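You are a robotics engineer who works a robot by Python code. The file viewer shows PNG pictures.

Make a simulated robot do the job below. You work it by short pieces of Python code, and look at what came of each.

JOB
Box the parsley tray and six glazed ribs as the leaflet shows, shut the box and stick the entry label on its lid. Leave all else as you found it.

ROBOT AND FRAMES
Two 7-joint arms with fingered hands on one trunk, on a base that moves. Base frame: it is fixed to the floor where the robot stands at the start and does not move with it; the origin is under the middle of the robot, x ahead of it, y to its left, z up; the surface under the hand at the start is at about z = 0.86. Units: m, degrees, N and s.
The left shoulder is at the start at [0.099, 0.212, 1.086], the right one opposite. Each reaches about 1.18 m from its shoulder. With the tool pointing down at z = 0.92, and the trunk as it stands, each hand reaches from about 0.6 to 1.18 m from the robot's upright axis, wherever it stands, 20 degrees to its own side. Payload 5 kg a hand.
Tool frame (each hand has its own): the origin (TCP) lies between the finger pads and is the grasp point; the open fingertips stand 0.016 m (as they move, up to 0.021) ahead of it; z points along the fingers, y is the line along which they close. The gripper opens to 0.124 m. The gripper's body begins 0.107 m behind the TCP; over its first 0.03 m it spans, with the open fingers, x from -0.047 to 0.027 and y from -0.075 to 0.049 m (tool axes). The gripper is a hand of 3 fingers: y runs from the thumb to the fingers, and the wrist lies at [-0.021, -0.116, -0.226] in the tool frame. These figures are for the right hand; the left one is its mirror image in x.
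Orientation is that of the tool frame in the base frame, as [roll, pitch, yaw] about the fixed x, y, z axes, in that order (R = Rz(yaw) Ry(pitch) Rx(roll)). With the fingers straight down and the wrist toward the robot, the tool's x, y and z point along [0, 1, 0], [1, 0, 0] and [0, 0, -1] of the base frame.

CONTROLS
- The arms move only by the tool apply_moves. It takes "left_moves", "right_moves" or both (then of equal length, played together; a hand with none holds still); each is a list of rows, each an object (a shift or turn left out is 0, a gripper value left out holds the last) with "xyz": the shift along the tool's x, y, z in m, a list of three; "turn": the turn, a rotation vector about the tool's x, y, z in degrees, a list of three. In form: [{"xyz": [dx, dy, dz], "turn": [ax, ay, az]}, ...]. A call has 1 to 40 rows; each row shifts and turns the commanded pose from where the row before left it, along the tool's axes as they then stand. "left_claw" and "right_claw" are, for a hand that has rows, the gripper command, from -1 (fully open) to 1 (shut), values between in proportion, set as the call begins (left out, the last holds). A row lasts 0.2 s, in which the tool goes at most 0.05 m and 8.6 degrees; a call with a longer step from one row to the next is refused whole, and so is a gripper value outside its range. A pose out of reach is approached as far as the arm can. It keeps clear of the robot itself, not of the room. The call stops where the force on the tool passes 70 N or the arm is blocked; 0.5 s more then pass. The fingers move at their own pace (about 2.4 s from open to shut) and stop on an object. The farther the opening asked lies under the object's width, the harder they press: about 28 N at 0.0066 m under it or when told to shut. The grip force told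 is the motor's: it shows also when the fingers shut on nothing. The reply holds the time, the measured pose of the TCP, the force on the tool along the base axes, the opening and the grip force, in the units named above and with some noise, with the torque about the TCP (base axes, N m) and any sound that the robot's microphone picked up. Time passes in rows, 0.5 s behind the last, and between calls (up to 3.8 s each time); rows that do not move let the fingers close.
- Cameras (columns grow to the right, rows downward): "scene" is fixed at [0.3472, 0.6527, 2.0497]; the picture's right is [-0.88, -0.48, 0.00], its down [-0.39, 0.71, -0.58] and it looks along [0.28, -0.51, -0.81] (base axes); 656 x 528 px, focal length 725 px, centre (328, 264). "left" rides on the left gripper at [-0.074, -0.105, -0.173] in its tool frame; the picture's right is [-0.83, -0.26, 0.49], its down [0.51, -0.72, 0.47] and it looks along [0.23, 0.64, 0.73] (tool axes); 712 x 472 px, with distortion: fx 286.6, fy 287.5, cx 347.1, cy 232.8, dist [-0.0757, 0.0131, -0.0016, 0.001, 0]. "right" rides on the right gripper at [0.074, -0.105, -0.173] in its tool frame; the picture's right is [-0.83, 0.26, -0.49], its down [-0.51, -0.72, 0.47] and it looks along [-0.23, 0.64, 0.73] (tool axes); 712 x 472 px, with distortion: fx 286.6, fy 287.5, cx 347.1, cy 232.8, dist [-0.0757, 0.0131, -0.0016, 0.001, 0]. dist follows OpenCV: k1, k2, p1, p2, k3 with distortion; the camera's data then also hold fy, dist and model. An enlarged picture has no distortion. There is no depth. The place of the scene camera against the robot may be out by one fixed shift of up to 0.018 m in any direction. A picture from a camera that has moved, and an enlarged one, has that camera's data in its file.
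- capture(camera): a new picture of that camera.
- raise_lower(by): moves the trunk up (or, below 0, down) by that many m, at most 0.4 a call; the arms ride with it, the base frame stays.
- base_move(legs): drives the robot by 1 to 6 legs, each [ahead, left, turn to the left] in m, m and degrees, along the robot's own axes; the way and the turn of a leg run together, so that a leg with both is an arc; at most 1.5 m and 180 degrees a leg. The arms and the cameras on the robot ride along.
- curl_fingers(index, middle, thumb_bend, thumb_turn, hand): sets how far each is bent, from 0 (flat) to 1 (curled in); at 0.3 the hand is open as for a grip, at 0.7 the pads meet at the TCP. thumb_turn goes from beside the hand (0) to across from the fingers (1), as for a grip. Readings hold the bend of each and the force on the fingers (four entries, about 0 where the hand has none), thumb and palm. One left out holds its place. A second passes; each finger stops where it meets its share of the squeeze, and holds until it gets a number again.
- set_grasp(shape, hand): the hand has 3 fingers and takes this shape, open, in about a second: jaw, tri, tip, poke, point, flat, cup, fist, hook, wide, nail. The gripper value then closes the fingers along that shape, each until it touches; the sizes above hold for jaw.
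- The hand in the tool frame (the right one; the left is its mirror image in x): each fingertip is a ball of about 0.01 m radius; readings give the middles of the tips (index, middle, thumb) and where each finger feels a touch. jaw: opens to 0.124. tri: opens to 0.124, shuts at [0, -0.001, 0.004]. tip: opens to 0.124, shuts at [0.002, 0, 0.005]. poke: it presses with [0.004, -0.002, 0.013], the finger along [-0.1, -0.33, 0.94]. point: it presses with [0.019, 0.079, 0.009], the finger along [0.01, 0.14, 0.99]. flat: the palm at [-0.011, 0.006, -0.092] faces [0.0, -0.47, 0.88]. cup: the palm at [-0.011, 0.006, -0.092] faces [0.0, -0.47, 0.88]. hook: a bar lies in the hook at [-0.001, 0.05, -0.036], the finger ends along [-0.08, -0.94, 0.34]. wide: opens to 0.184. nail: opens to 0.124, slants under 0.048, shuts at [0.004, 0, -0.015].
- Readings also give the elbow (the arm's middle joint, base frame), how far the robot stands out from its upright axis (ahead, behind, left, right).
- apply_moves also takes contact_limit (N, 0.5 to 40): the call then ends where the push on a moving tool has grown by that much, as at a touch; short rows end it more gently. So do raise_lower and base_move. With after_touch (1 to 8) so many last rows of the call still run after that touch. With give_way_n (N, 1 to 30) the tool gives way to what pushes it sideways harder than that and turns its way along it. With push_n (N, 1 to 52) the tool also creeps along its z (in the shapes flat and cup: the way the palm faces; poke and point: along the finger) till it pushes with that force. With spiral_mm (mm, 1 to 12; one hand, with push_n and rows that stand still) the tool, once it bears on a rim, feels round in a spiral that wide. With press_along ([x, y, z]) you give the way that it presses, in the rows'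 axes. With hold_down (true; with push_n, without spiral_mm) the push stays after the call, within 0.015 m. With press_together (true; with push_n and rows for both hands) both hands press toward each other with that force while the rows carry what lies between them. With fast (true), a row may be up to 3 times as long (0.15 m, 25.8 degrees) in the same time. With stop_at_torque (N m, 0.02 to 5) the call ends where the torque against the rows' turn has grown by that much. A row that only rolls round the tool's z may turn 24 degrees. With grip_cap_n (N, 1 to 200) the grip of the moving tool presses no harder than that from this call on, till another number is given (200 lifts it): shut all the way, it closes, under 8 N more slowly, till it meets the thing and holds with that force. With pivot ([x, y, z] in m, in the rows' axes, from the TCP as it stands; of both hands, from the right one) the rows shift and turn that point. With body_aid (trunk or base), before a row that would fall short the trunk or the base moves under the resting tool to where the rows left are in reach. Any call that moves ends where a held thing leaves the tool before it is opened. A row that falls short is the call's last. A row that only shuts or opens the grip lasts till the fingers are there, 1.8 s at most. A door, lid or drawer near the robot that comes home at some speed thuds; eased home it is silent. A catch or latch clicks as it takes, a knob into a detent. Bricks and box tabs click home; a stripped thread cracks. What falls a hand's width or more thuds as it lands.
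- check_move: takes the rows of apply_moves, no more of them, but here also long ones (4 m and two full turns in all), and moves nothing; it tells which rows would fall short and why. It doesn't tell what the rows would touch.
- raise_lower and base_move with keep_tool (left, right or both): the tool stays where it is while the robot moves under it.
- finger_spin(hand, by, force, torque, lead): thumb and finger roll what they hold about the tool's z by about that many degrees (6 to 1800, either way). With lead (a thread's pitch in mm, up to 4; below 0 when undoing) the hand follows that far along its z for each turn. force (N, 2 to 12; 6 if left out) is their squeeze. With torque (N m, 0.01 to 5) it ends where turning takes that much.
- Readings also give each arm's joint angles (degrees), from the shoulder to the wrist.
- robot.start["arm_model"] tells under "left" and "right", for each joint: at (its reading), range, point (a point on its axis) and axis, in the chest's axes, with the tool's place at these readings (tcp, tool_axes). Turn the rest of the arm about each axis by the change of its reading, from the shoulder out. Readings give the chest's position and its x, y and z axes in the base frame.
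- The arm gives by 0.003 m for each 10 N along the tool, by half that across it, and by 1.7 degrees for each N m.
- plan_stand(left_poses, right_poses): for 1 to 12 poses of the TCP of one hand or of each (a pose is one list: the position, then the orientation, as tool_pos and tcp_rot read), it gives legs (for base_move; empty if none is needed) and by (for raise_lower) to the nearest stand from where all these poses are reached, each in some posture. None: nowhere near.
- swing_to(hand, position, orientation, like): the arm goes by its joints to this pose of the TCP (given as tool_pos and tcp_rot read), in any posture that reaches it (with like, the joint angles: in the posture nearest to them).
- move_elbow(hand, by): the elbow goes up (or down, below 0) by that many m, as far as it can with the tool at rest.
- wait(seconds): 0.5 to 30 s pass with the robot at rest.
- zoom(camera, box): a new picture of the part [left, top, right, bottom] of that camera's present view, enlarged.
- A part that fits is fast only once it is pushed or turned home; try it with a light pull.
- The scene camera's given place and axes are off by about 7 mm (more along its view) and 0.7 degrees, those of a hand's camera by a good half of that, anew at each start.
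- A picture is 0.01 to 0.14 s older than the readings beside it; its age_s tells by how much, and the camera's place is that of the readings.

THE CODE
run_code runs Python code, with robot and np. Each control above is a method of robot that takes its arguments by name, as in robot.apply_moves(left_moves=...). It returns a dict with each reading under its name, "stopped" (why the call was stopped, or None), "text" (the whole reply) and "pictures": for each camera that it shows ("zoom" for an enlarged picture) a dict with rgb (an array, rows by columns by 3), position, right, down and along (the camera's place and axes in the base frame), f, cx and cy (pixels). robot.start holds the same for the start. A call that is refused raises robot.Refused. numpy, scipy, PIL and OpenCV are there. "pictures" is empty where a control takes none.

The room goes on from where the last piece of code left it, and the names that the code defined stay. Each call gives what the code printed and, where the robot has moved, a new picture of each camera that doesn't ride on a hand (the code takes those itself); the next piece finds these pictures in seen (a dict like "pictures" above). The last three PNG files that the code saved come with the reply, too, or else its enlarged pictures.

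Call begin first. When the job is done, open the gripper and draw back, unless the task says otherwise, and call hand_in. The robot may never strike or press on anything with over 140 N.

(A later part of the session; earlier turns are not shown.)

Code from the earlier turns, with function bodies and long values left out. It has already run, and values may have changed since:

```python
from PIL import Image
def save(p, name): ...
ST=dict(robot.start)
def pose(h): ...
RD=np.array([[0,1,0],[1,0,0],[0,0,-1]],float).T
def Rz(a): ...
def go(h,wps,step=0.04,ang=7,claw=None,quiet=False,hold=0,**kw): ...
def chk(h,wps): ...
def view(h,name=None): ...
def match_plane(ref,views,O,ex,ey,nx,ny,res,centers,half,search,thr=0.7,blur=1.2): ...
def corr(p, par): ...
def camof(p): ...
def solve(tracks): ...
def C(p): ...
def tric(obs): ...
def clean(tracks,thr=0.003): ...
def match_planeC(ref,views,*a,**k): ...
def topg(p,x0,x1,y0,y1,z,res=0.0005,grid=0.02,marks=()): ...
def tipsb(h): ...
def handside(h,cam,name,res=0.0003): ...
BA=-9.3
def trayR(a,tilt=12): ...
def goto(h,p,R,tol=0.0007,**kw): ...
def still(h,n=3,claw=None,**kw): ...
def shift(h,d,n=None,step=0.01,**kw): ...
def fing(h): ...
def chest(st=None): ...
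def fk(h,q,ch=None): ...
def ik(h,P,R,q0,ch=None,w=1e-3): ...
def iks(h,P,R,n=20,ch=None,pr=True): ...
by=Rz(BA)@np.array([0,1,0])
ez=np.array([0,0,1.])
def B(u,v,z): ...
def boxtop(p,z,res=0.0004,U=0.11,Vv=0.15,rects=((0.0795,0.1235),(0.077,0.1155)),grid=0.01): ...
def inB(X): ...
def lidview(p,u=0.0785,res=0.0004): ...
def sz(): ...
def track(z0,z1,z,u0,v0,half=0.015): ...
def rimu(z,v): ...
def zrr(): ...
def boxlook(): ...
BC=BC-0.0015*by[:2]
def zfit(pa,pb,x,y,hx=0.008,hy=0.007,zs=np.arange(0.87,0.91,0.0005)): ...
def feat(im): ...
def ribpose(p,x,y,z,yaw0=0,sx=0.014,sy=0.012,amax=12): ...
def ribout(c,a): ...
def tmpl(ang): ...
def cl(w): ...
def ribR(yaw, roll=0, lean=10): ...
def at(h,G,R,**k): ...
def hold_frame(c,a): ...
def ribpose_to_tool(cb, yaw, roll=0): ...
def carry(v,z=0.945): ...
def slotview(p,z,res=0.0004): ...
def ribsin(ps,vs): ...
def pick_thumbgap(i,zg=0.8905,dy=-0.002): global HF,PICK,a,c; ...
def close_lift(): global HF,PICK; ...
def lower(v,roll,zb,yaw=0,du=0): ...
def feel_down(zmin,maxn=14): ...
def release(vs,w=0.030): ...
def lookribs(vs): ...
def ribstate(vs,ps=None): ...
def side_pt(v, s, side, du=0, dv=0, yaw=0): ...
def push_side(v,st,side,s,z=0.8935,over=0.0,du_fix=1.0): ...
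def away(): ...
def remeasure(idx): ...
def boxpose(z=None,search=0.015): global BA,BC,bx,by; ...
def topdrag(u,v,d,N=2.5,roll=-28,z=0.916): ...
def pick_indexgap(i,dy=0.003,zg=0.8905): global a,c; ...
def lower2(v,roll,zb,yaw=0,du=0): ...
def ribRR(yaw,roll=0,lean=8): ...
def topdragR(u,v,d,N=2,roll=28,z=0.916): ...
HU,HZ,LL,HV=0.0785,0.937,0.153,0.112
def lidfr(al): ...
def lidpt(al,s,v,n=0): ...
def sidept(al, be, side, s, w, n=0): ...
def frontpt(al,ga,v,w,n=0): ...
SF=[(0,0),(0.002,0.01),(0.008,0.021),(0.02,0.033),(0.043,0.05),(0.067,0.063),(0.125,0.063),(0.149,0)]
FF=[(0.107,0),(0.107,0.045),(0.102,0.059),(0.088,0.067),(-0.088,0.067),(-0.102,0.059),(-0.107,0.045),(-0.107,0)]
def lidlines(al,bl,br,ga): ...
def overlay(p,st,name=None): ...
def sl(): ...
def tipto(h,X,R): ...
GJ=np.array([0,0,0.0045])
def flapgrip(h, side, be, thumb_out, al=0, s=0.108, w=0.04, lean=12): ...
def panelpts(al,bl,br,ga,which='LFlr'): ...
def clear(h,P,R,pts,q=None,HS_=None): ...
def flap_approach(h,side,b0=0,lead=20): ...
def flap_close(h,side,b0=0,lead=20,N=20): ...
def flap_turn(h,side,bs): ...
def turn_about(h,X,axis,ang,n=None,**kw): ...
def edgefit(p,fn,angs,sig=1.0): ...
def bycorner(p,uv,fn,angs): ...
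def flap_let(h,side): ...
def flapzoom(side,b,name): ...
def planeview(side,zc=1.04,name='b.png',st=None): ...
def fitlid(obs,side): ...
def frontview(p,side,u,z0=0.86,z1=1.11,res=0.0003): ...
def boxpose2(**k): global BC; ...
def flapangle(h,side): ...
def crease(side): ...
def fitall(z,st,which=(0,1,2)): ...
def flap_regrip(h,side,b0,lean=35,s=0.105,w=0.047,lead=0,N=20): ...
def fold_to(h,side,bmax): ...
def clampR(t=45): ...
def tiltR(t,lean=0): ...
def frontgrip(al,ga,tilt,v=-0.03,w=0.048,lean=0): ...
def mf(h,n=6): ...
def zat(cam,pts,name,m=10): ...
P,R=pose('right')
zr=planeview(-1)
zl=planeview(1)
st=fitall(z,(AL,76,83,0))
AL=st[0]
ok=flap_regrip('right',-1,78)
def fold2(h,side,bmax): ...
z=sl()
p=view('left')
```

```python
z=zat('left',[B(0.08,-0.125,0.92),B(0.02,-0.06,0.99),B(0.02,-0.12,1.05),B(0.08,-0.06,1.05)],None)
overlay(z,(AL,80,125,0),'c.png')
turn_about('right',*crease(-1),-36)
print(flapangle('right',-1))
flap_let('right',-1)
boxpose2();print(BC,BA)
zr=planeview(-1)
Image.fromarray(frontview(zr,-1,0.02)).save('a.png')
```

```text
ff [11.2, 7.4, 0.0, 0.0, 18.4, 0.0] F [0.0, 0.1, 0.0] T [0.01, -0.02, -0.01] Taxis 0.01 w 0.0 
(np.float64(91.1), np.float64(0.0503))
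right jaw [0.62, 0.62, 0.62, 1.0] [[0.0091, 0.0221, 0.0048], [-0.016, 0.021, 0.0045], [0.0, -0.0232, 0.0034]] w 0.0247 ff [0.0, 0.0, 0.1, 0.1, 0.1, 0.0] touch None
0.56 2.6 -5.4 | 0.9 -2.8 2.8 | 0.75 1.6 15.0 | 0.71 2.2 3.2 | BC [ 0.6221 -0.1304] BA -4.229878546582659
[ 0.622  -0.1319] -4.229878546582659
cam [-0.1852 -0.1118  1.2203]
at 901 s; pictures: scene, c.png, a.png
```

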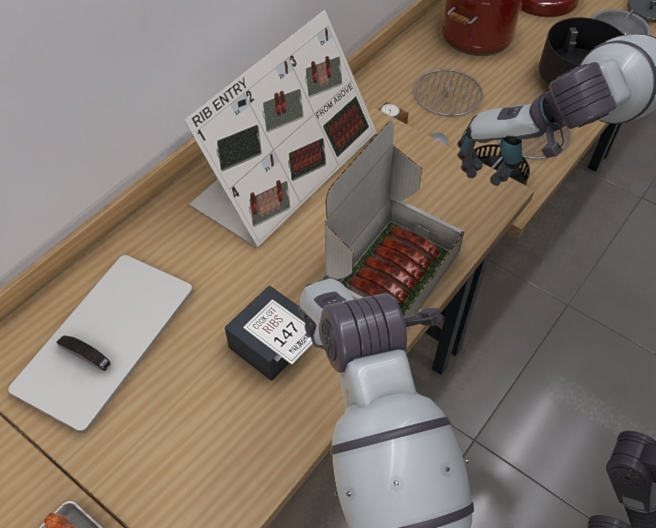

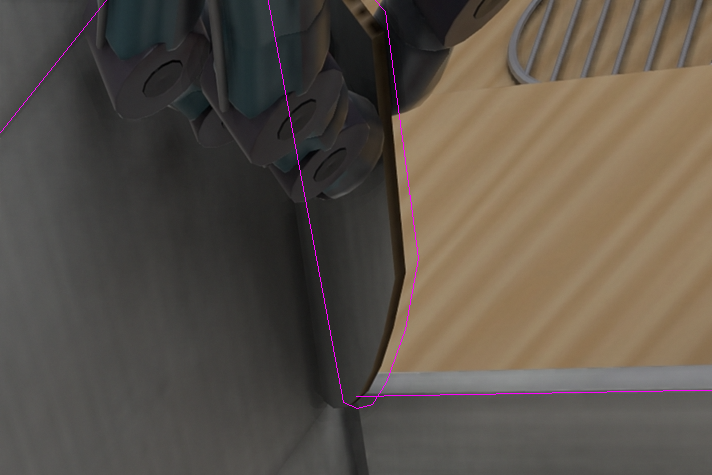

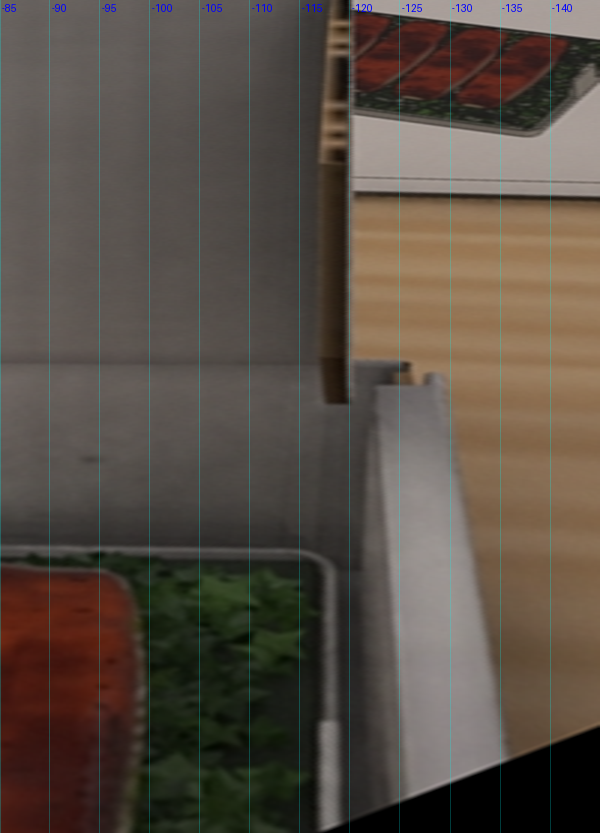

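```python
go('left',[(B(-0.05,0.40,1.10),Rz(BA-40)@RD)],quiet=True)
BC=np.array([0.6215,-0.1385]);BA=-4.6
boxpose2();print(BC,BA)
zr=planeview(-1)
Image.fromarray(np.hstack([frontview(zr,-1,0.0),frontview(zr,-1,0.02),frontview(zr,-1,0.08)])).save('a.png')
save(zr,'b.png')
```

```text
0.85 1.6 2.6 | 0.9 -3.4 2.8 | 0.72 2.0 -0.4 | 0.72 1.4 1.6 | BC [ 0.6207 -0.1374] BA -5.409608413507555
[ 0.6205 -0.1388] -5.409608413507555
cam [-0.1828 -0.1138  1.2188]
at 904 s; pictures: scene, a.png, b.png
```

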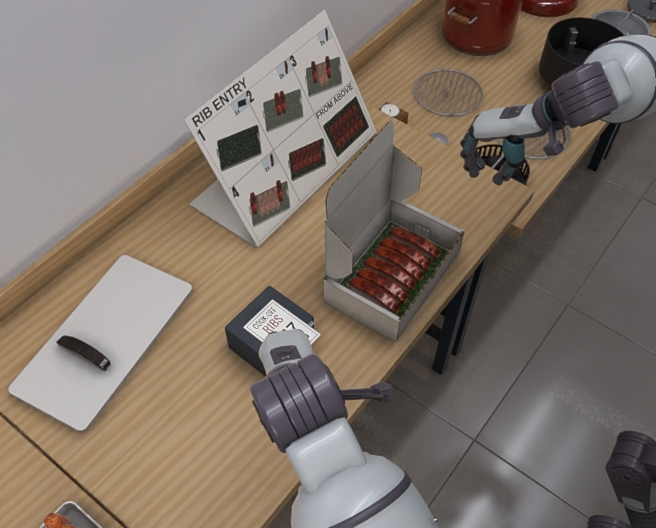

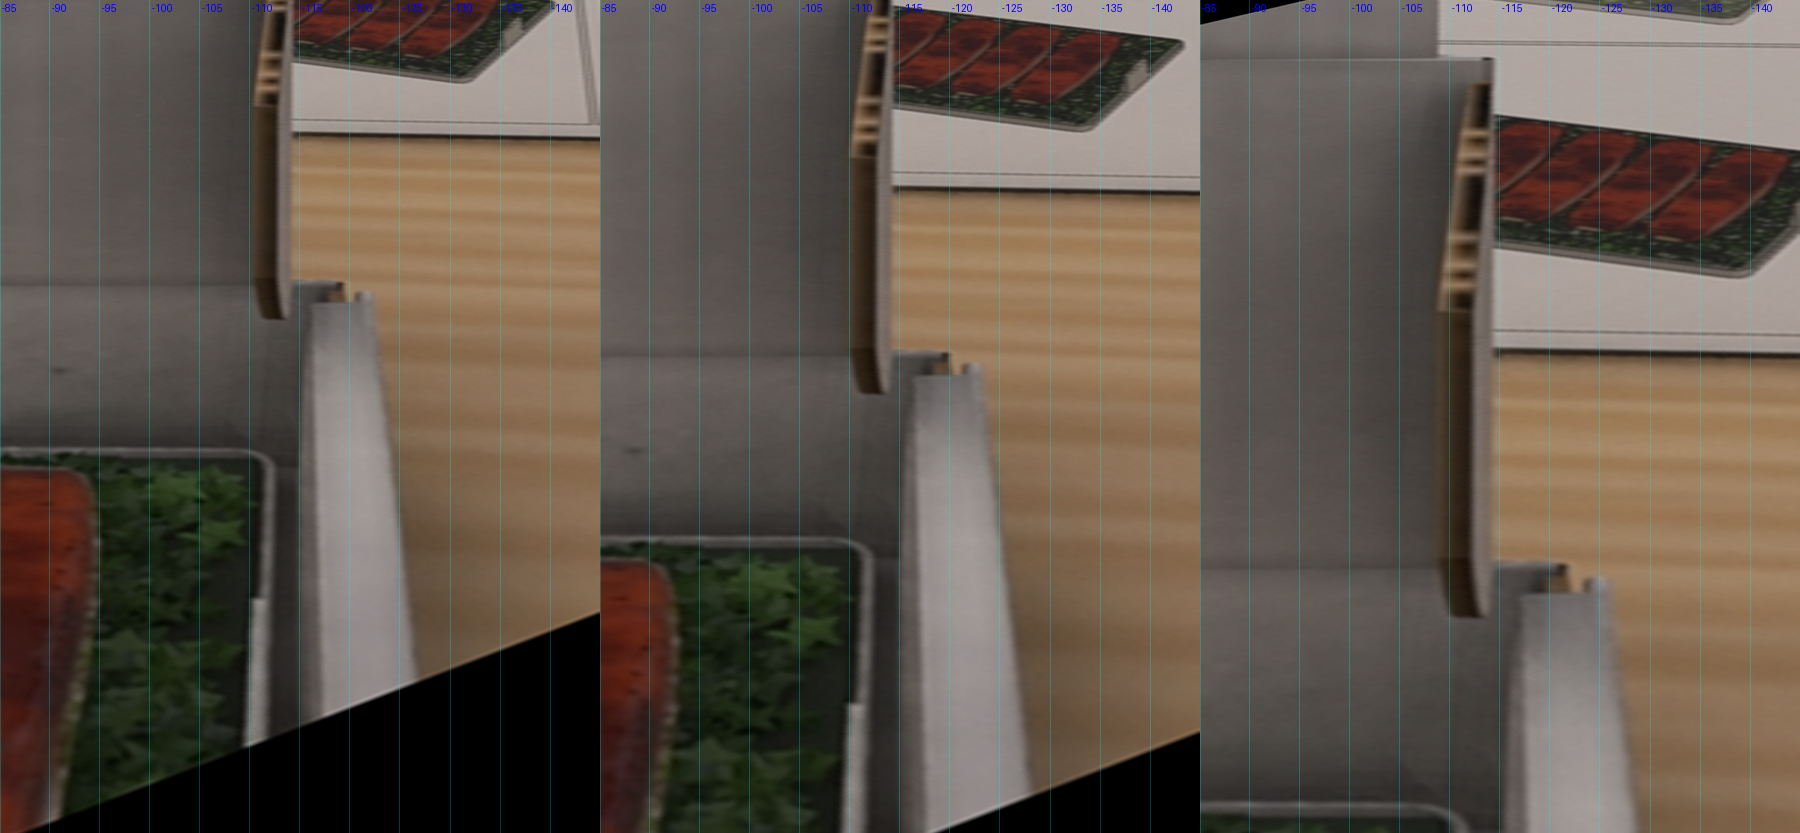

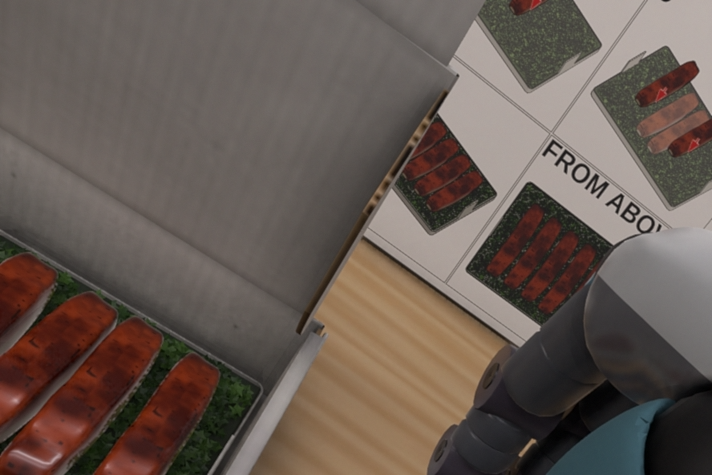

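```python
z=sl(); z['cam']='scene'
st=fitall(z,(AL,76,93,0)); print(st);AL=st[0]
go('right',[(B(-0.03,-0.30,1.16),Rz(BA+50)@RD)],quiet=True)
ok=flap_regrip('right',-1,91)
print(ok,ST['right_elbow'])
mf('right')
def unfold2(h,side,bmin):
    for i in range(10):
        a_=min(12,flapangle(h,side)[0]-bmin)
        if a_<0.8: break
        r=turn_about(h,*crease(side),-a_);print(flapangle(h,side))
        if r['stopped']: break
        f=mf(h,4)
        if f[2]<-0.5: shift(h,-0.001*ez,quiet=True)
if ok:
    print(chk('right',[flapgrip('right',-1,b,True,al=AL,lean=35,s=0.105,w=0.047) for b in (75,60,48)]))
    unfold2('right',-1,56)
z=sl(); z['cam']='scene'
st=fitall(z,(AL,76,58,0)); print(st)
overlay(z,st,'a.png')
z=zat('left',[B(0.08,-0.17,0.92),B(0.02,-0.1,0.99),B(0.02,-0.17,1.07),B(0.08,-0.1,1.07)],None)
st2=fitall(z,st,which=(2,));print(st2)
overlay(z,st2,'b.png')
```

```text
[np.float64(-2.75), np.float64(75.0), np.float64(94.5), 0]
right pos [0.6185, -0.2477, 1.0894] rot [-180.0, 32.2, 173.6] F [-0.3, 1.1, 0.2] T [-0.01, 0.03, -0.01] w 0.0299 g 0.0
right pos [0.6429, -0.2518, 1.047] rot [-179.9, 32.2, 173.6] F [-0.7, 0.1, -0.3] T [-0.01, 0.0, 0.02] w 0.0299 g 0.1
right jaw [0.6, 0.6, 0.6, 1.0] [[0.009, 0.025, 0.005], [-0.0166, 0.0256, 0.0054], [0.0008, -0.026, 0.003]] w 0.0299 ff [0.1, 0.1, 0.0, 0.0, 0.0, 0.1] touch None
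right jaw [0.7, 0.7, 0.7, 1.0] [[0.0085, 0.0087, 0.0042], [-0.0149, 0.0087, 0.0041], [0.0002, -0.0093, 0.0033]] w 0.0016 ff [10.4, 5.5, 0.0, 0.0, 16.0, 0.0] touch [[0.0079, 0.0023, 0.0041], [-0.0149, 0.002, 0.0044], [-0.0004, -0.0005, 0.0037]]
(np.float64(91.2), np.float64(0.0498))
True [0.2912, -0.6796, 1.0618]
right meanF [-0.11, 0.34, -0.08] T [0.02, 0.04, 0.02] ff [10.7, 5.6, 0.0, 0.0, 16.3, 0.0]
every row is in reach
right fingertips at the last pose, as now bent (base frame): [[0.645, -0.282, 1.041], [0.661, -0.27, 1.054], [0.661, -0.293, 1.045]]
ff [11.1, 5.2, 0.1, 0.2, 16.5, 0.0] F [0.3, 0.8, 0.8] T [0.03, 0.02, -0.03] Taxis 0.07 w 0.0009 
(np.float64(78.1), np.float64(0.0491))
right meanF [-0.03, -0.18, 0.2] T [0.02, 0.02, 0.0] ff [11.0, 5.3, 0.0, 0.0, 16.5, 0.0]
ff [11.7, 5.0, 0.0, 0.0, 16.8, 0.1] F [-0.9, -0.3, -0.2] T [0.02, 0.03, -0.02] Taxis 0.02 w 0.0008 
(np.float64(66.7), np.float64(0.0506))
right meanF [-0.71, -0.28, 0.38] T [0.04, 0.02, -0.06] ff [12.8, 4.8, 0.0, 0.0, 17.7, 0.0]
ff [12.3, 5.2, 0.0, 0.0, 17.6, 0.1] F [-1.2, -0.6, 0.1] T [-0.02, -0.01, -0.05] Taxis 0.05 w 0.001 
(np.float64(55.9), np.float64(0.0499))
right meanF [-0.93, -0.36, 0.01] T [0.03, 0.04, -0.01] ff [12.3, 5.4, 0.0, 0.1, 17.6, 0.1]
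[np.float64(-4.25), np.float64(76.0), np.float64(59.5), 0]
[np.float64(-4.25), np.float64(76.0), np.float64(69.0), 0]
at 925 s; pictures: scene, a.png, b.png
```

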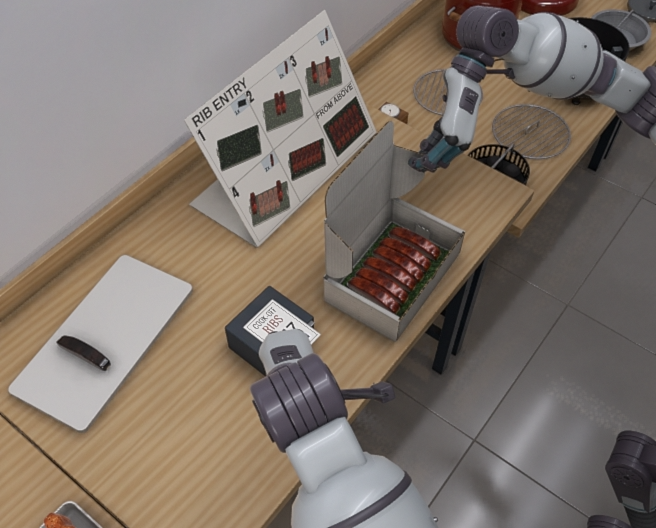

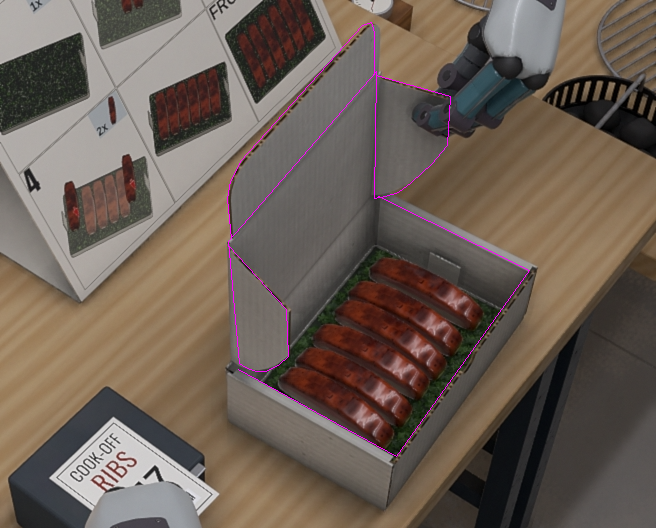

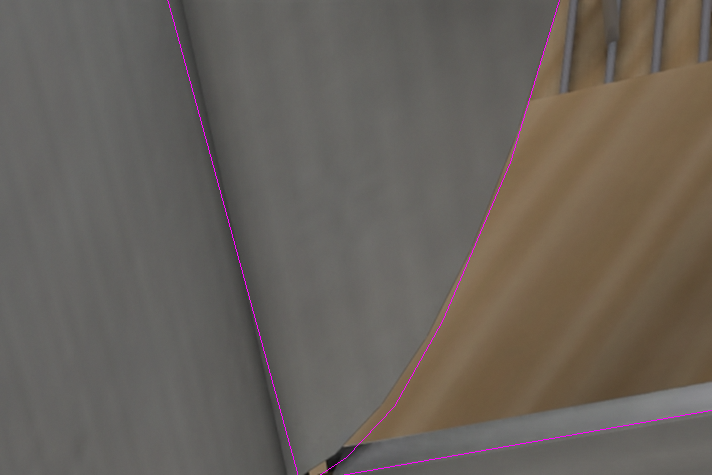

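```python
unfold2('right',-1,52)
turn_about('right',*crease(-1),35)
print(flapangle('right',-1))
flap_let('right',-1)
boxpose2();print(BC,BA)
zr=planeview(-1)
Image.fromarray(frontview(zr,-1,0.02)).save('a.png')
```

```text
ff [12.2, 5.1, 0.1, 0.0, 17.5, 0.1] F [0.0, 0.1, 0.9] T [0.0, 0.02, -0.04] Taxis 0.05 w 0.001 
(np.float64(52.2), np.float64(0.05))
right meanF [-0.26, -0.38, -0.21] T [0.01, 0.04, -0.02] ff [12.3, 5.2, 0.0, 0.0, 17.7, 0.0]
ff [11.8, 5.6, 0.1, 0.0, 17.7, 0.0] F [0.3, 0.4, -0.1] T [0.05, 0.0, -0.01] Taxis 0.03 w 0.001 
(np.float64(86.9), np.float64(0.0502))
right jaw [0.63, 0.63, 0.61, 1.0] [[0.0101, 0.0212, 0.005], [-0.0153, 0.0209, 0.005], [-0.0001, -0.0231, 0.0028]] w 0.0269 ff [0.0, 0.0, 0.0, 0.0, 0.0, 0.0] touch None
0.86 -0.0 1.8 | 0.91 -2.2 1.8 | 0.72 0.4 0.4 | 0.75 4.2 1.2 | BC [ 0.6213 -0.1373] BA -5.3118701697723285
[ 0.6211 -0.1388] -5.3118701697723285
cam [-0.1846 -0.1112  1.2192]
at 939 s; pictures: scene, a.png
```

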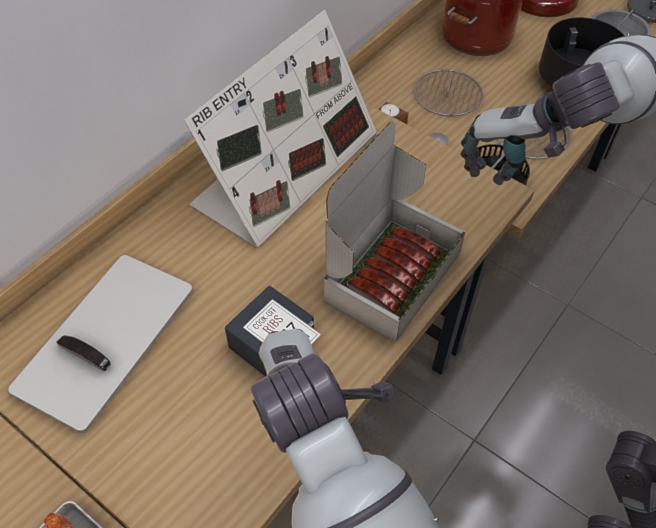

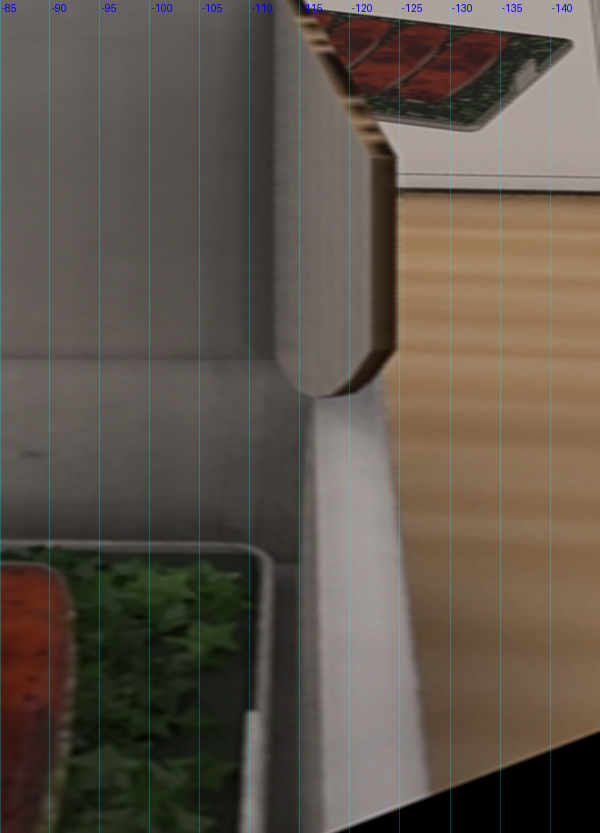

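```python
def topup(h,side,b0,bmax):
    global AL
    z=sl(); z['cam']='scene'
    st=fitall(z,(AL,76,84,0),which=(0,)); print(st);AL=st[0]
    go(h,[(B(-0.03,side*0.30,1.16),Rz(BA-side*50)@RD)],quiet=True)
    ok=flap_regrip(h,side,b0)
    if not ok: print('no grip');return
    mf(h,4)
    fold2(h,side,bmax)
    print('max',flapangle(h,side))
    turn_about(h,*crease(side),-36)
    flap_let(h,side)
topup('right',-1,81,124.5)
boxpose2();print(BC,BA)
zr=planeview(-1)
Image.fromarray(frontview(zr,-1,0.02)).save('a.png')
```

```text
[np.float64(-3.25), 76, 84, 0]
right pos [0.6196, -0.2621, 1.09] rot [178.9, 31.7, -177.2] F [0.1, -0.1, 0.0] T [0.04, -0.03, -0.02] w 0.0317 g 0.1
right pos [0.6473, -0.2598, 1.0481] rot [179.4, 31.3, -176.8] F [-1.1, -0.9, 0.6] T [-0.02, 0.01, -0.02] w 0.0317 g 0.0
right jaw [0.61, 0.61, 0.6, 1.0] [[0.0088, 0.0254, 0.0051], [-0.0156, 0.0239, 0.005], [-0.0004, -0.0264, 0.0025]] w 0.0317 ff [0.1, 0.0, 0.1, 0.0, 0.0, 0.1] touch None
right jaw [0.7, 0.7, 0.7, 1.0] [[0.0075, 0.0079, 0.0053], [-0.0151, 0.0078, 0.0039], [-0.0002, -0.0092, 0.0033]] w 0.0002 ff [11.4, 5.0, 0.0, 0.0, 17.2, 0.1] touch [[0.008, 0.0022, 0.0049], [-0.0152, 0.0004, 0.0039], [0.0001, -0.0016, 0.0026]]
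(np.float64(81.8), np.float64(0.0461))
right meanF [0.04, -0.78, -0.09] T [0.01, 0.03, 0.02] ff [11.3, 4.9, 0.0, 0.0, 17.2, 0.1]
ff [11.6, 4.8, 0.0, 0.0, 17.2, 0.1] F [-0.9, -0.6, -0.1] T [0.03, 0.01, -0.04] Taxis 0.00 w 0.0002 
(np.float64(91.6), np.float64(0.0481))
right meanF [0.47, -0.85, 0.06] T [0.02, -0.01, 0.0] ff [11.5, 4.6, 0.0, 0.1, 17.2, 0.0]
ff [11.6, 5.0, 0.1, 0.1, 17.3, 0.1] F [0.4, -1.4, -0.6] T [0.03, 0.02, 0.01] Taxis -0.07 w 0.0002 
(np.float64(100.6), np.float64(0.0476))
right meanF [0.26, -0.83, -0.08] T [0.04, 0.0, 0.01] ff [11.2, 4.7, 0.0, 0.1, 16.5, 0.0]
ff [11.1, 5.2, 0.0, 0.0, 17.1, 0.0] F [-0.4, -0.5, -0.1] T [0.02, 0.02, 0.01] Taxis -0.04 w 0.0002 
(np.float64(111.7), np.float64(0.0488))
right meanF [0.06, -1.15, -0.15] T [0.05, 0.03, 0.04] ff [11.1, 5.3, 0.0, 0.0, 17.1, 0.1]
ff [10.9, 5.9, 0.0, 0.0, 17.2, 0.0] F [0.0, -1.5, -0.8] T [0.04, 0.0, 0.05] Taxis -0.11 w 0.0002 
(np.float64(120.9), np.float64(0.0478))
right meanF [0.26, -1.1, 0.19] T [0.05, 0.0, 0.04] ff [10.9, 5.8, 0.1, 0.0, 17.3, 0.1]
ff [10.7, 6.1, 0.0, 0.1, 17.5, 0.0] F [0.2, -0.6, 0.3] T [0.04, 0.03, 0.05] Taxis -0.07 w 0.0002 
(np.float64(123.1), np.float64(0.0481))
right meanF [0.28, -1.26, -0.15] T [0.04, 0.02, 0.03] ff [10.8, 5.9, 0.1, 0.0, 17.3, 0.0]
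ff [10.6, 6.1, 0.0, 0.1, 17.6, 0.1] F [0.1, -0.9, 0.7] T [0.03, -0.02, 0.01] Taxis -0.04 w 0.0002 
(np.float64(124.7), np.float64(0.0478))
right meanF [0.03, -1.31, -0.04] T [0.03, 0.0, 0.04] ff [10.9, 6.0, 0.1, 0.0, 17.7, 0.0]
max (np.float64(124.8), np.float64(0.0478))
ff [11.4, 5.9, 0.0, 0.0, 17.0, 0.1] F [0.0, -0.1, -0.4] T [0.02, 0.03, 0.03] Taxis -0.04 w 0.0002 
right jaw [0.62, 0.62, 0.62, 1.0] [[0.0085, 0.0225, 0.0059], [-0.0162, 0.0225, 0.0047], [0.0, -0.0228, 0.0044]] w 0.0258 ff [0.0, 0.0, 0.0, 0.0, 0.0, 0.0] touch None
0.86 -1.8 6.2 | 0.9 -7.0 6.2 | 0.7 -1.4 2.8 | 0.73 -0.2 4.4 | BC [ 0.6172 -0.1338] BA -6.5377655945482
[ 0.617  -0.1353] -6.5377655945482
cam [-0.1863 -0.1127  1.2217]
at 978 s; pictures: scene, a.png
```

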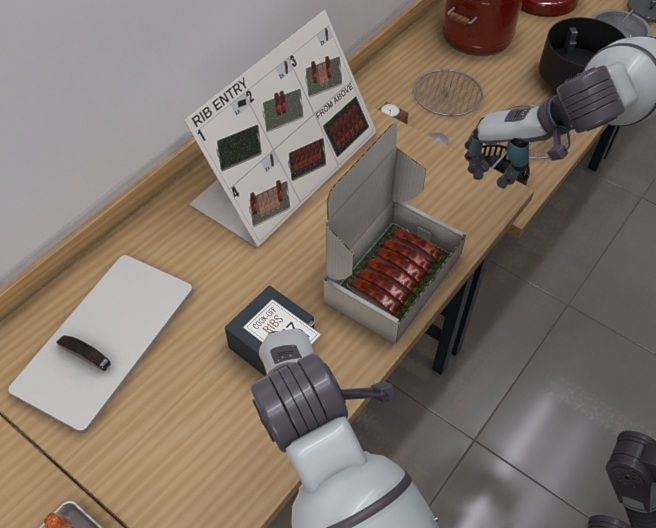

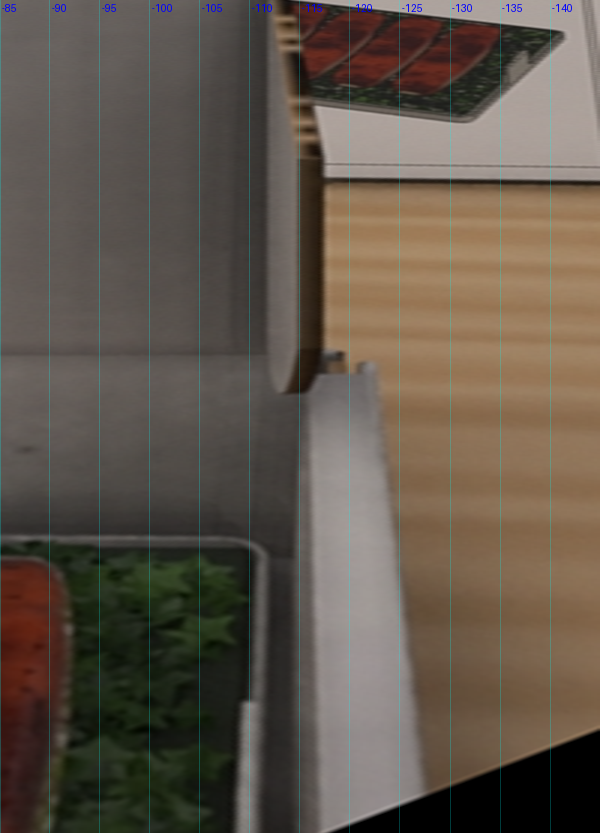

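```python
go('right',[(B(-0.05,-0.30,1.10),Rz(BA+30)@RD)],quiet=True)
boxpose2();print(BC,BA)
topup('left',1,80.5,122)
boxpose2();print(BC,BA)
zl=planeview(1)
Image.fromarray(frontview(zl,1,0.02)).save('a.png')
```

```text
0.86 -0.0 1.6 | 0.91 -0.0 1.6 | 0.7 0.4 1.4 | 0.73 7.2 3.0 | BC [ 0.6172 -0.1337] BA -6.5377655945481985
[ 0.617  -0.1352] -6.5377655945481985
[np.float64(-2.25), 76, 84, 0]
left pos [0.6379, -0.0126, 1.0914] rot [179.7, -32.9, -15.9] F [1.4, -1.4, 0.3] T [-0.01, 0.0, 0.04] w 0.0291 g 0.1
left pos [0.6637, -0.0208, 1.0482] rot [179.7, -32.8, -15.8] F [0.1, 0.3, -0.2] T [-0.02, -0.01, 0.03] w 0.0291 g 0.1
left jaw [0.6, 0.6, 0.6, 1.0] [[-0.0081, 0.0246, 0.0042], [0.0146, 0.0243, 0.0046], [-0.0005, -0.0261, 0.003]] w 0.0291 ff [0.1, 0.0, 0.0, 0.1, 0.1, 0.0] touch None
left jaw [0.7, 0.7, 0.7, 1.0] [[-0.0085, 0.0071, 0.0052], [0.0145, 0.0086, 0.0055], [0.0003, -0.0101, 0.003]] w 0.0002 ff [11.1, 6.2, 0.0, 0.0, 17.1, 0.0] touch [[-0.0089, 0.0009, 0.005], [0.0149, 0.0015, 0.005], [0.0003, -0.0023, 0.0036]]
(np.float64(81.9), np.float64(0.0481))
left meanF [-0.65, -0.27, 0.02] T [-0.04, 0.0, -0.06] ff [11.2, 6.2, 0.1, 0.0, 17.0, 0.0]
ff [11.2, 6.1, 0.0, 0.0, 17.3, 0.1] F [-0.6, 0.6, -0.4] T [-0.03, 0.03, -0.03] Taxis -0.06 w 0.0002 
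(np.float64(91.2), np.float64(0.0464))
left meanF [-0.39, 0.14, 0.02] T [-0.01, 0.05, 0.02] ff [11.3, 6.0, 0.1, 0.0, 17.2, 0.0]
ff [11.4, 6.9, 0.0, 0.1, 18.2, 0.1] F [-0.1, -0.6, -0.1] T [-0.04, 0.01, -0.02] Taxis 0.01 w 0.0002 
(np.float64(101.2), np.float64(0.0462))
left meanF [-0.8, -0.25, 1.19] T [-0.02, 0.06, -0.06] ff [11.7, 6.9, 0.1, 0.0, 18.4, 0.0]
ff [11.5, 7.3, 0.0, 0.1, 18.7, 0.0] F [-1.0, 0.2, 1.9] T [-0.03, -0.02, -0.09] Taxis -0.11 w 0.0002 
(np.float64(110.0), np.float64(0.0473))
left meanF [-1.08, -0.25, 2.38] T [-0.02, -0.01, -0.09] ff [11.5, 7.4, 0.0, 0.0, 18.8, 0.0]
ff [11.2, 7.6, 0.0, 0.0, 19.0, 0.1] F [-1.2, -1.0, 2.5] T [-0.02, 0.0, -0.1] Taxis -0.08 w 0.0002 
(np.float64(118.7), np.float64(0.0474))
left meanF [-0.96, -0.07, 1.83] T [-0.02, 0.0, -0.07] ff [11.2, 7.5, 0.0, 0.0, 18.9, 0.0]
ff [11.0, 7.5, 0.1, 0.0, 18.5, 0.0] F [-1.0, -1.0, 2.6] T [-0.01, 0.02, -0.05] Taxis -0.03 w 0.0002 
(np.float64(123.5), np.float64(0.0474))
left meanF [-1.16, -0.16, 2.62] T [-0.02, 0.01, -0.05] ff [10.8, 7.2, 0.0, 0.0, 18.5, 0.0]
max (np.float64(123.7), np.float64(0.0475))
ff [11.6, 6.5, 0.0, 0.0, 17.8, 0.1] F [0.0, -0.5, 0.4] T [-0.02, 0.03, -0.03] Taxis -0.01 w 0.0002 
left jaw [0.62, 0.62, 0.61, 1.0] [[-0.0088, 0.0222, 0.0047], [0.0155, 0.0222, 0.0054], [-0.0002, -0.0232, 0.0026]] w 0.0259 ff [0.1, 0.0, 0.1, 0.0, 0.0, 0.0] touch None
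0.86 -0.0 1.4 | 0.91 -0.0 1.4 | 0.72 0.6 1.4 | 0.72 6.8 3.0 | BC [ 0.6172 -0.1338] BA -6.537765594548199
[ 0.617  -0.1353] -6.537765594548199
cam [-0.1813  0.111   1.2084]
at 1018 s; pictures: scene, a.png
```

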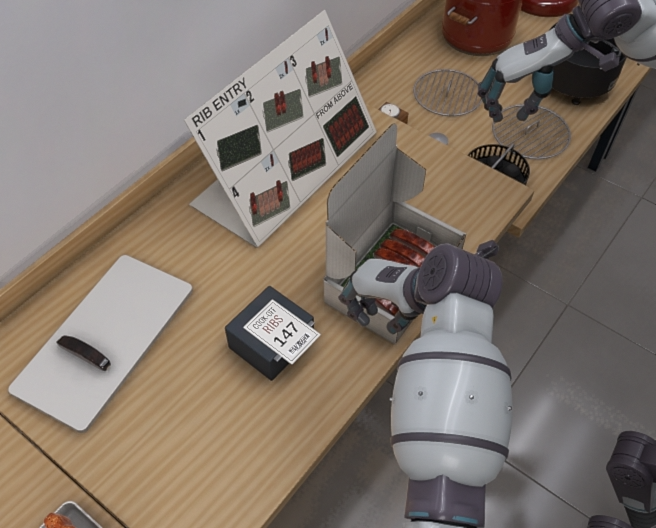

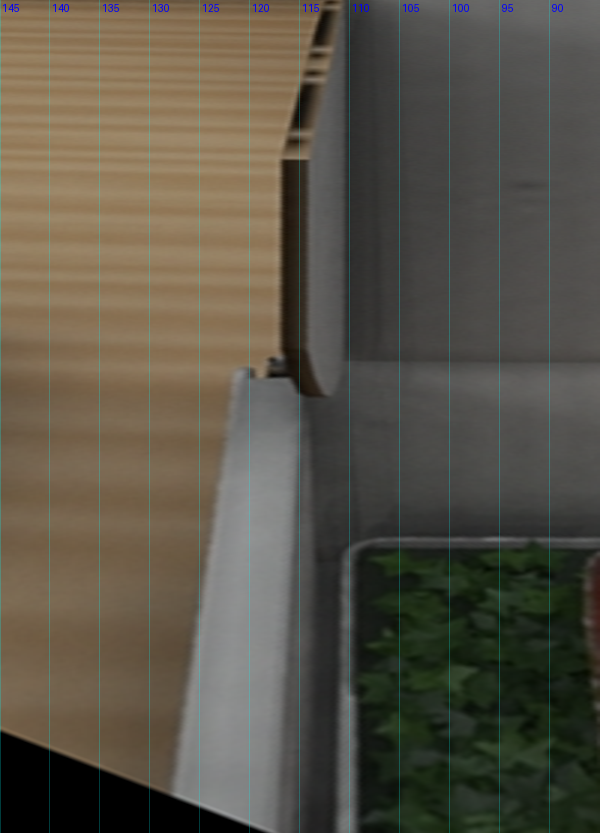

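```python
go('left',[(B(-0.02,0.30,1.08),clampR())],claw=0.8,quiet=True)
boxpose2();print(BC,BA)
z=sl(); z['cam']='scene'
st=fitall(z,(AL,83,90,0)); print(st);AL=st[0]
P,R=frontgrip(AL,0,AL,v=-0.01)
Pr,Rr=pose('right')
go('right',[(Pr+0.13*ez,Rr),(P-0.075*R[:,2],R)],claw=cl(0.035),quiet=True)
goto('right',P-0.04*R[:,2],R,step=0.02)
goto('right',P,R,step=0.008,contact_limit=2.5);fing('right')
if not ST['stopped']:
    still('right',2,claw=cl(0.008),grip_cap_n=20);still('right',4,claw=1);fing('right');mf('right')
    def foldstep(a0,a1,n=5,**kw):
        W=[frontgrip(*(np.array(a0)+(np.array(a1)-np.array(a0))*i/n),v=-0.01) for i in range(1,n+1)]
        r=go('right',W,quiet=True,hold=1,**kw);print(a1,'err',np.round(pose('right')[0]-W[-1][0],4));return mf('right',4)
    KP=[(AL,0,AL),(-2,15,17),(-3,30,30),(-4,45,42),(-6,60,52),(-8,75,61),(-9,90,69),(-10,104,76)]
    for a0,a1 in zip(KP[:3],KP[1:4]):
        f=foldstep(a0,a1)
        if np.linalg.norm(f)>7: break
    p=view('left');overlay(p,(a1[0],87,87,a1[1]),'b.png')
    z=sl();z['cam']='scene';overlay(z,(a1[0],87,87,a1[1]),'a.png')
```

```text
0.86 -0.0 1.4 | 0.91 -0.0 1.6 | 0.72 0.6 1.4 | 0.72 6.6 3.0 | BC [ 0.6172 -0.1338] BA -6.537765594548207
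[ 0.617  -0.1353] -6.537765594548207
[np.float64(-2.25), np.float64(80.5), np.float64(89.5), 0]
right pos [0.7035, -0.1542, 1.1829] rot [-177.5, 0.1, 83.6] F [0.2, 0.0, 0.2] T [0.0, 0.0, 0.01] w 0.035 g 0.1
right pos [0.7023, -0.1539, 1.1422] rot [-177.6, 0.2, 83.5] F [0.8, 0.2, -0.6] T [0.01, -0.01, 0.02] w 0.035 g 0.0
right jaw [0.59, 0.59, 0.58, 1.0] [[0.0085, 0.027, 0.0046], [-0.0159, 0.0268, 0.0047], [-0.0001, -0.0279, 0.0028]] w 0.035 ff [0.1, 0.0, 0.0, 0.1, 0.0, 0.1] touch None
right jaw [0.7, 0.7, 0.7, 1.0] [[0.0094, 0.0087, 0.0037], [-0.0161, 0.0092, 0.0036], [0.0003, -0.0093, 0.0028]] w 0.0018 ff [11.0, 6.0, 0.0, 0.1, 16.7, 0.1] touch [[0.0091, 0.0008, 0.0036], [-0.0149, 0.0021, 0.0039], [-0.0002, -0.0011, 0.0022]]
right meanF [0.12, -0.75, 0.13] T [0.0, -0.03, -0.01] ff [10.9, 5.9, 0.0, 0.1, 16.7, 0.0]
(-2, 15, 17) err [ 0.0011 -0.0001  0.0009]
right meanF [-0.28, -0.37, -0.17] T [-0.04, 0.07, 0.02] ff [11.4, 6.3, 0.1, 0.0, 18.0, 0.0]
(-3, 30, 30) err [-0.0016 -0.      0.0017]
right meanF [-0.73, 0.37, 2.76] T [-0.04, 0.08, 0.04] ff [11.9, 7.6, 0.1, 0.0, 19.7, 0.1]
(-4, 45, 42) err [-0.0034  0.0009  0.0051]
right meanF [-2.1, -0.57, 10.67] T [0.04, 0.12, 0.04] ff [13.7, 9.4, 0.0, 0.1, 21.7, 0.0]
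at 1042 s; pictures: scene, b.png, a.png
```

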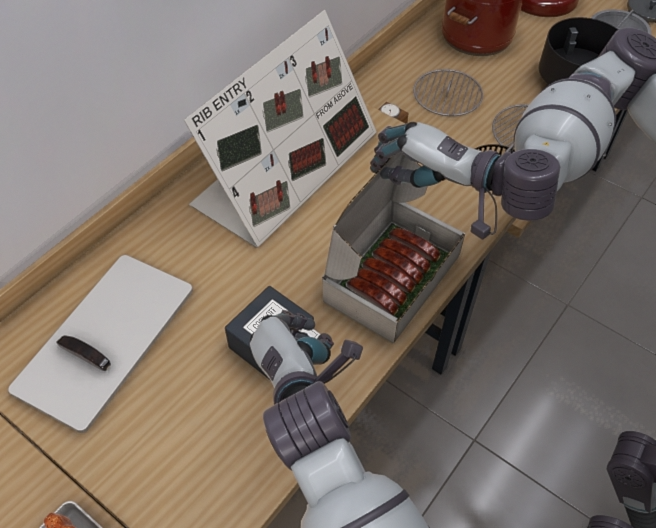

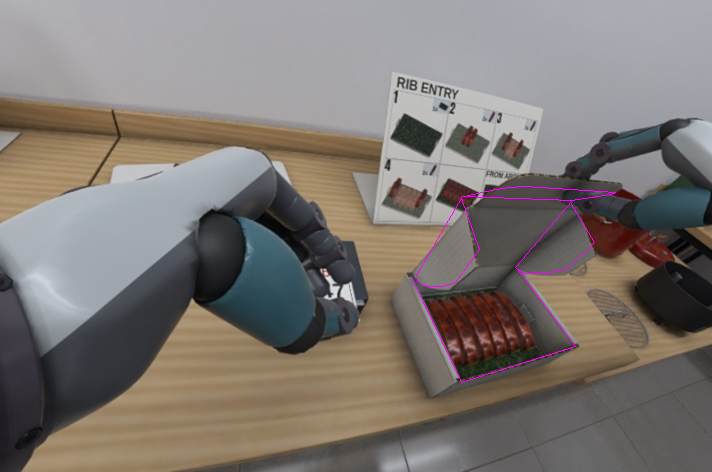

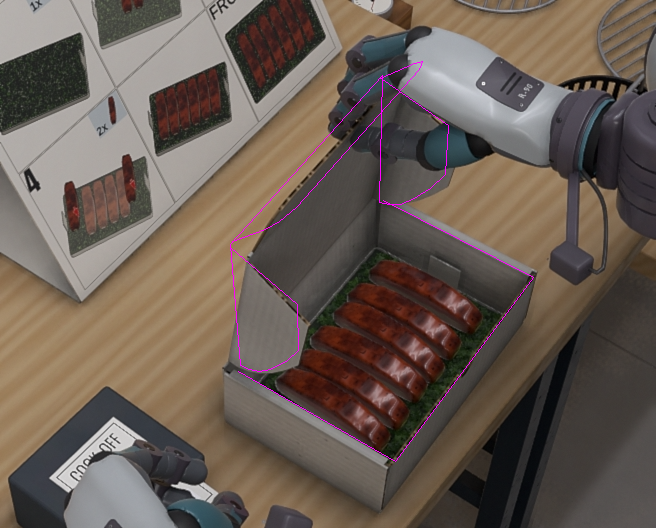

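```python
zL=zat('left',[B(0.1,0.12,0.93),B(0.0,0.12,1.0),B(0.0,-0.12,1.16),B(0.1,0.12,1.16),B(0.0,-0.12,1.0)],None)
def fitlid(z,al,ga,bl=87,br=87,ra=12,rg=30):
    al=edgefit(z,lambda a_:[sidept(a_,bl,1,s,w,0.001) for s,w in SF[3:]],al+np.arange(-ra,ra+.1,0.25))[0]
    ga=edgefit(z,lambda g:[frontpt(al,g,v,w,0.001) for v,w in FF],ga+np.arange(-rg,rg+.1,0.5))[0]
    return al,ga
a_,g_=fitlid(zL,3,22);print(a_,g_);overlay(zL,(a_,87,87,g_),'b.png')
z=sl();z['cam']='scene';a2,g2=fitlid(z,3,22,bl=81);print(a2,g2);overlay(z,(a2,81,89,g2),'a.png')
fing('right');P,R=pose('right');print(inB(P+R@GJ))
```

```text
0.5 22.0
0.25 24.0
right jaw [0.7, 0.7, 0.71, 1.0] [[0.0091, 0.0097, 0.0048], [-0.016, 0.0115, 0.0038], [0.0007, -0.0066, 0.0021]] w 0.0029 ff [13.7, 9.4, 0.0, 0.1, 21.7, 0.0] touch [[0.0087, 0.0037, 0.0018], [-0.0163, 0.0052, 0.001], [0.001, -0.0005, 0.0052]]
[ 0.0551 -0.0095  1.1317]
at 1042 s; pictures: b.png, a.png
```

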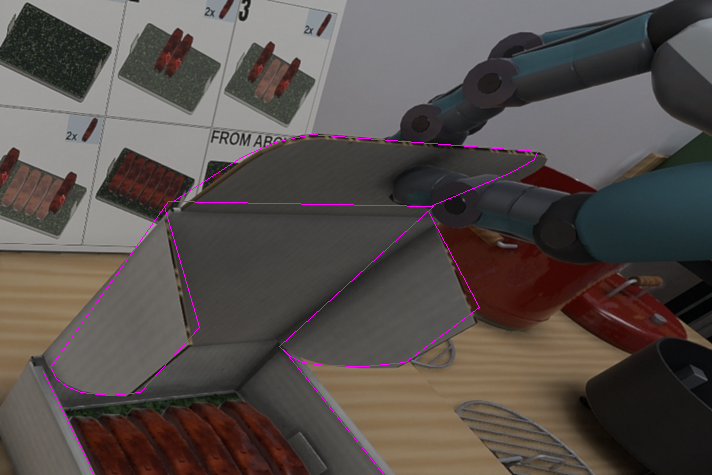

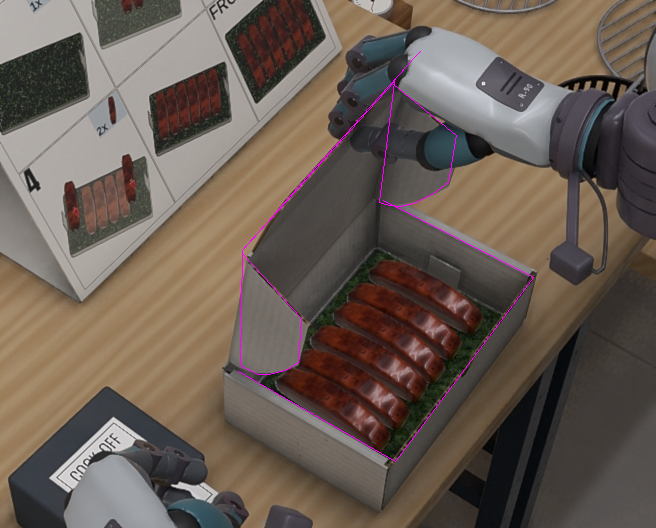

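```python
def lidstate(h='right',w=0.048):
    P,R=pose(h);t=tipsb(h);G=inB(((t[0]+t[1])/2+t[2])/2);x,z_=HU-G[0],G[2]-HZ;r=np.hypot(x,z_)
    ga=np.degrees(np.arccos(np.clip((r*r-LL*LL-w*w)/(2*LL*w),-1,1)));al=np.degrees(np.arctan2(x,z_)-np.arctan2(w*np.sin(np.radians(ga)),LL+w*np.cos(np.radians(ga))))
    F=np.array(ST[h+'_mean force']);T=np.array(ST[h+'_torque'])
    tq=lambda X:float((T+np.cross(P-X,F))@by)
    print('al %.1f ga %.1f  crease torque %.2f hinge torque %.2f'%(al,ga,tq(lidpt(al,LL,0)),tq(B(HU,0,HZ))));return al,ga
lidstate()
KP=[(-4,45,42),(-4,52,50),(-5,60,57),(-6,70,63),(-8,80,68)]
for a0,a1 in zip(KP[:-1],KP[1:]):
    f=foldstep(a0,a1,n=4);lidstate()
    if np.linalg.norm(f)>17: break
zL=zat('left',[B(0.1,0.12,0.93),B(0.0,0.12,1.0),B(0.0,-0.12,1.16),B(0.1,0.12,1.16),B(0.0,-0.12,1.0)],None)
a_,g_=fitlid(zL,a1[0],a1[1]-10);print(a_,g_);overlay(zL,(a_,87,87,g_),'b.png')
save(sl(),'a.png')
```

```text
al 1.3 ga 22.3  crease torque 0.28 hinge torque 0.00
(-4, 52, 50) err [-0.0008  0.0006  0.0028]
right meanF [-3.15, 0.51, 16.2] T [-0.01, -0.05, 0.06] ff [15.0, 9.3, 0.0, 0.1, 19.2, 0.0]
al -1.2 ga 34.9  crease torque 0.34 hinge torque -0.20
(-5, 60, 57) err [ 0.0017 -0.0015 -0.0035]
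right meanF [-2.07, 1.59, 10.02] T [-0.02, -0.1, 0.0] ff [13.9, 8.3, 0.0, 0.0, 15.5, 0.1]
al -6.1 ga 60.0  crease torque 0.27 hinge torque -0.23
(-6, 70, 63) err [ 0.001   0.0005 -0.0022]
right meanF [-1.76, 0.11, 7.65] T [0.0, -0.09, 0.03] ff [13.5, 8.5, 0.0, 0.0, 16.2, 0.1]
al -6.3 ga 66.9  crease torque 0.23 hinge torque -0.17
(-8, 80, 68) err [-0.0021  0.0001  0.001 ]
right meanF [-1.66, 0.26, 7.46] T [-0.04, -0.07, 0.01] ff [13.6, 8.4, 0.0, 0.1, 16.2, 0.0]
al -6.8 ga 71.9  crease torque 0.25 hinge torque -0.14
-10.5 76.5
at 1050 s; pictures: scene, b.png, a.png
```

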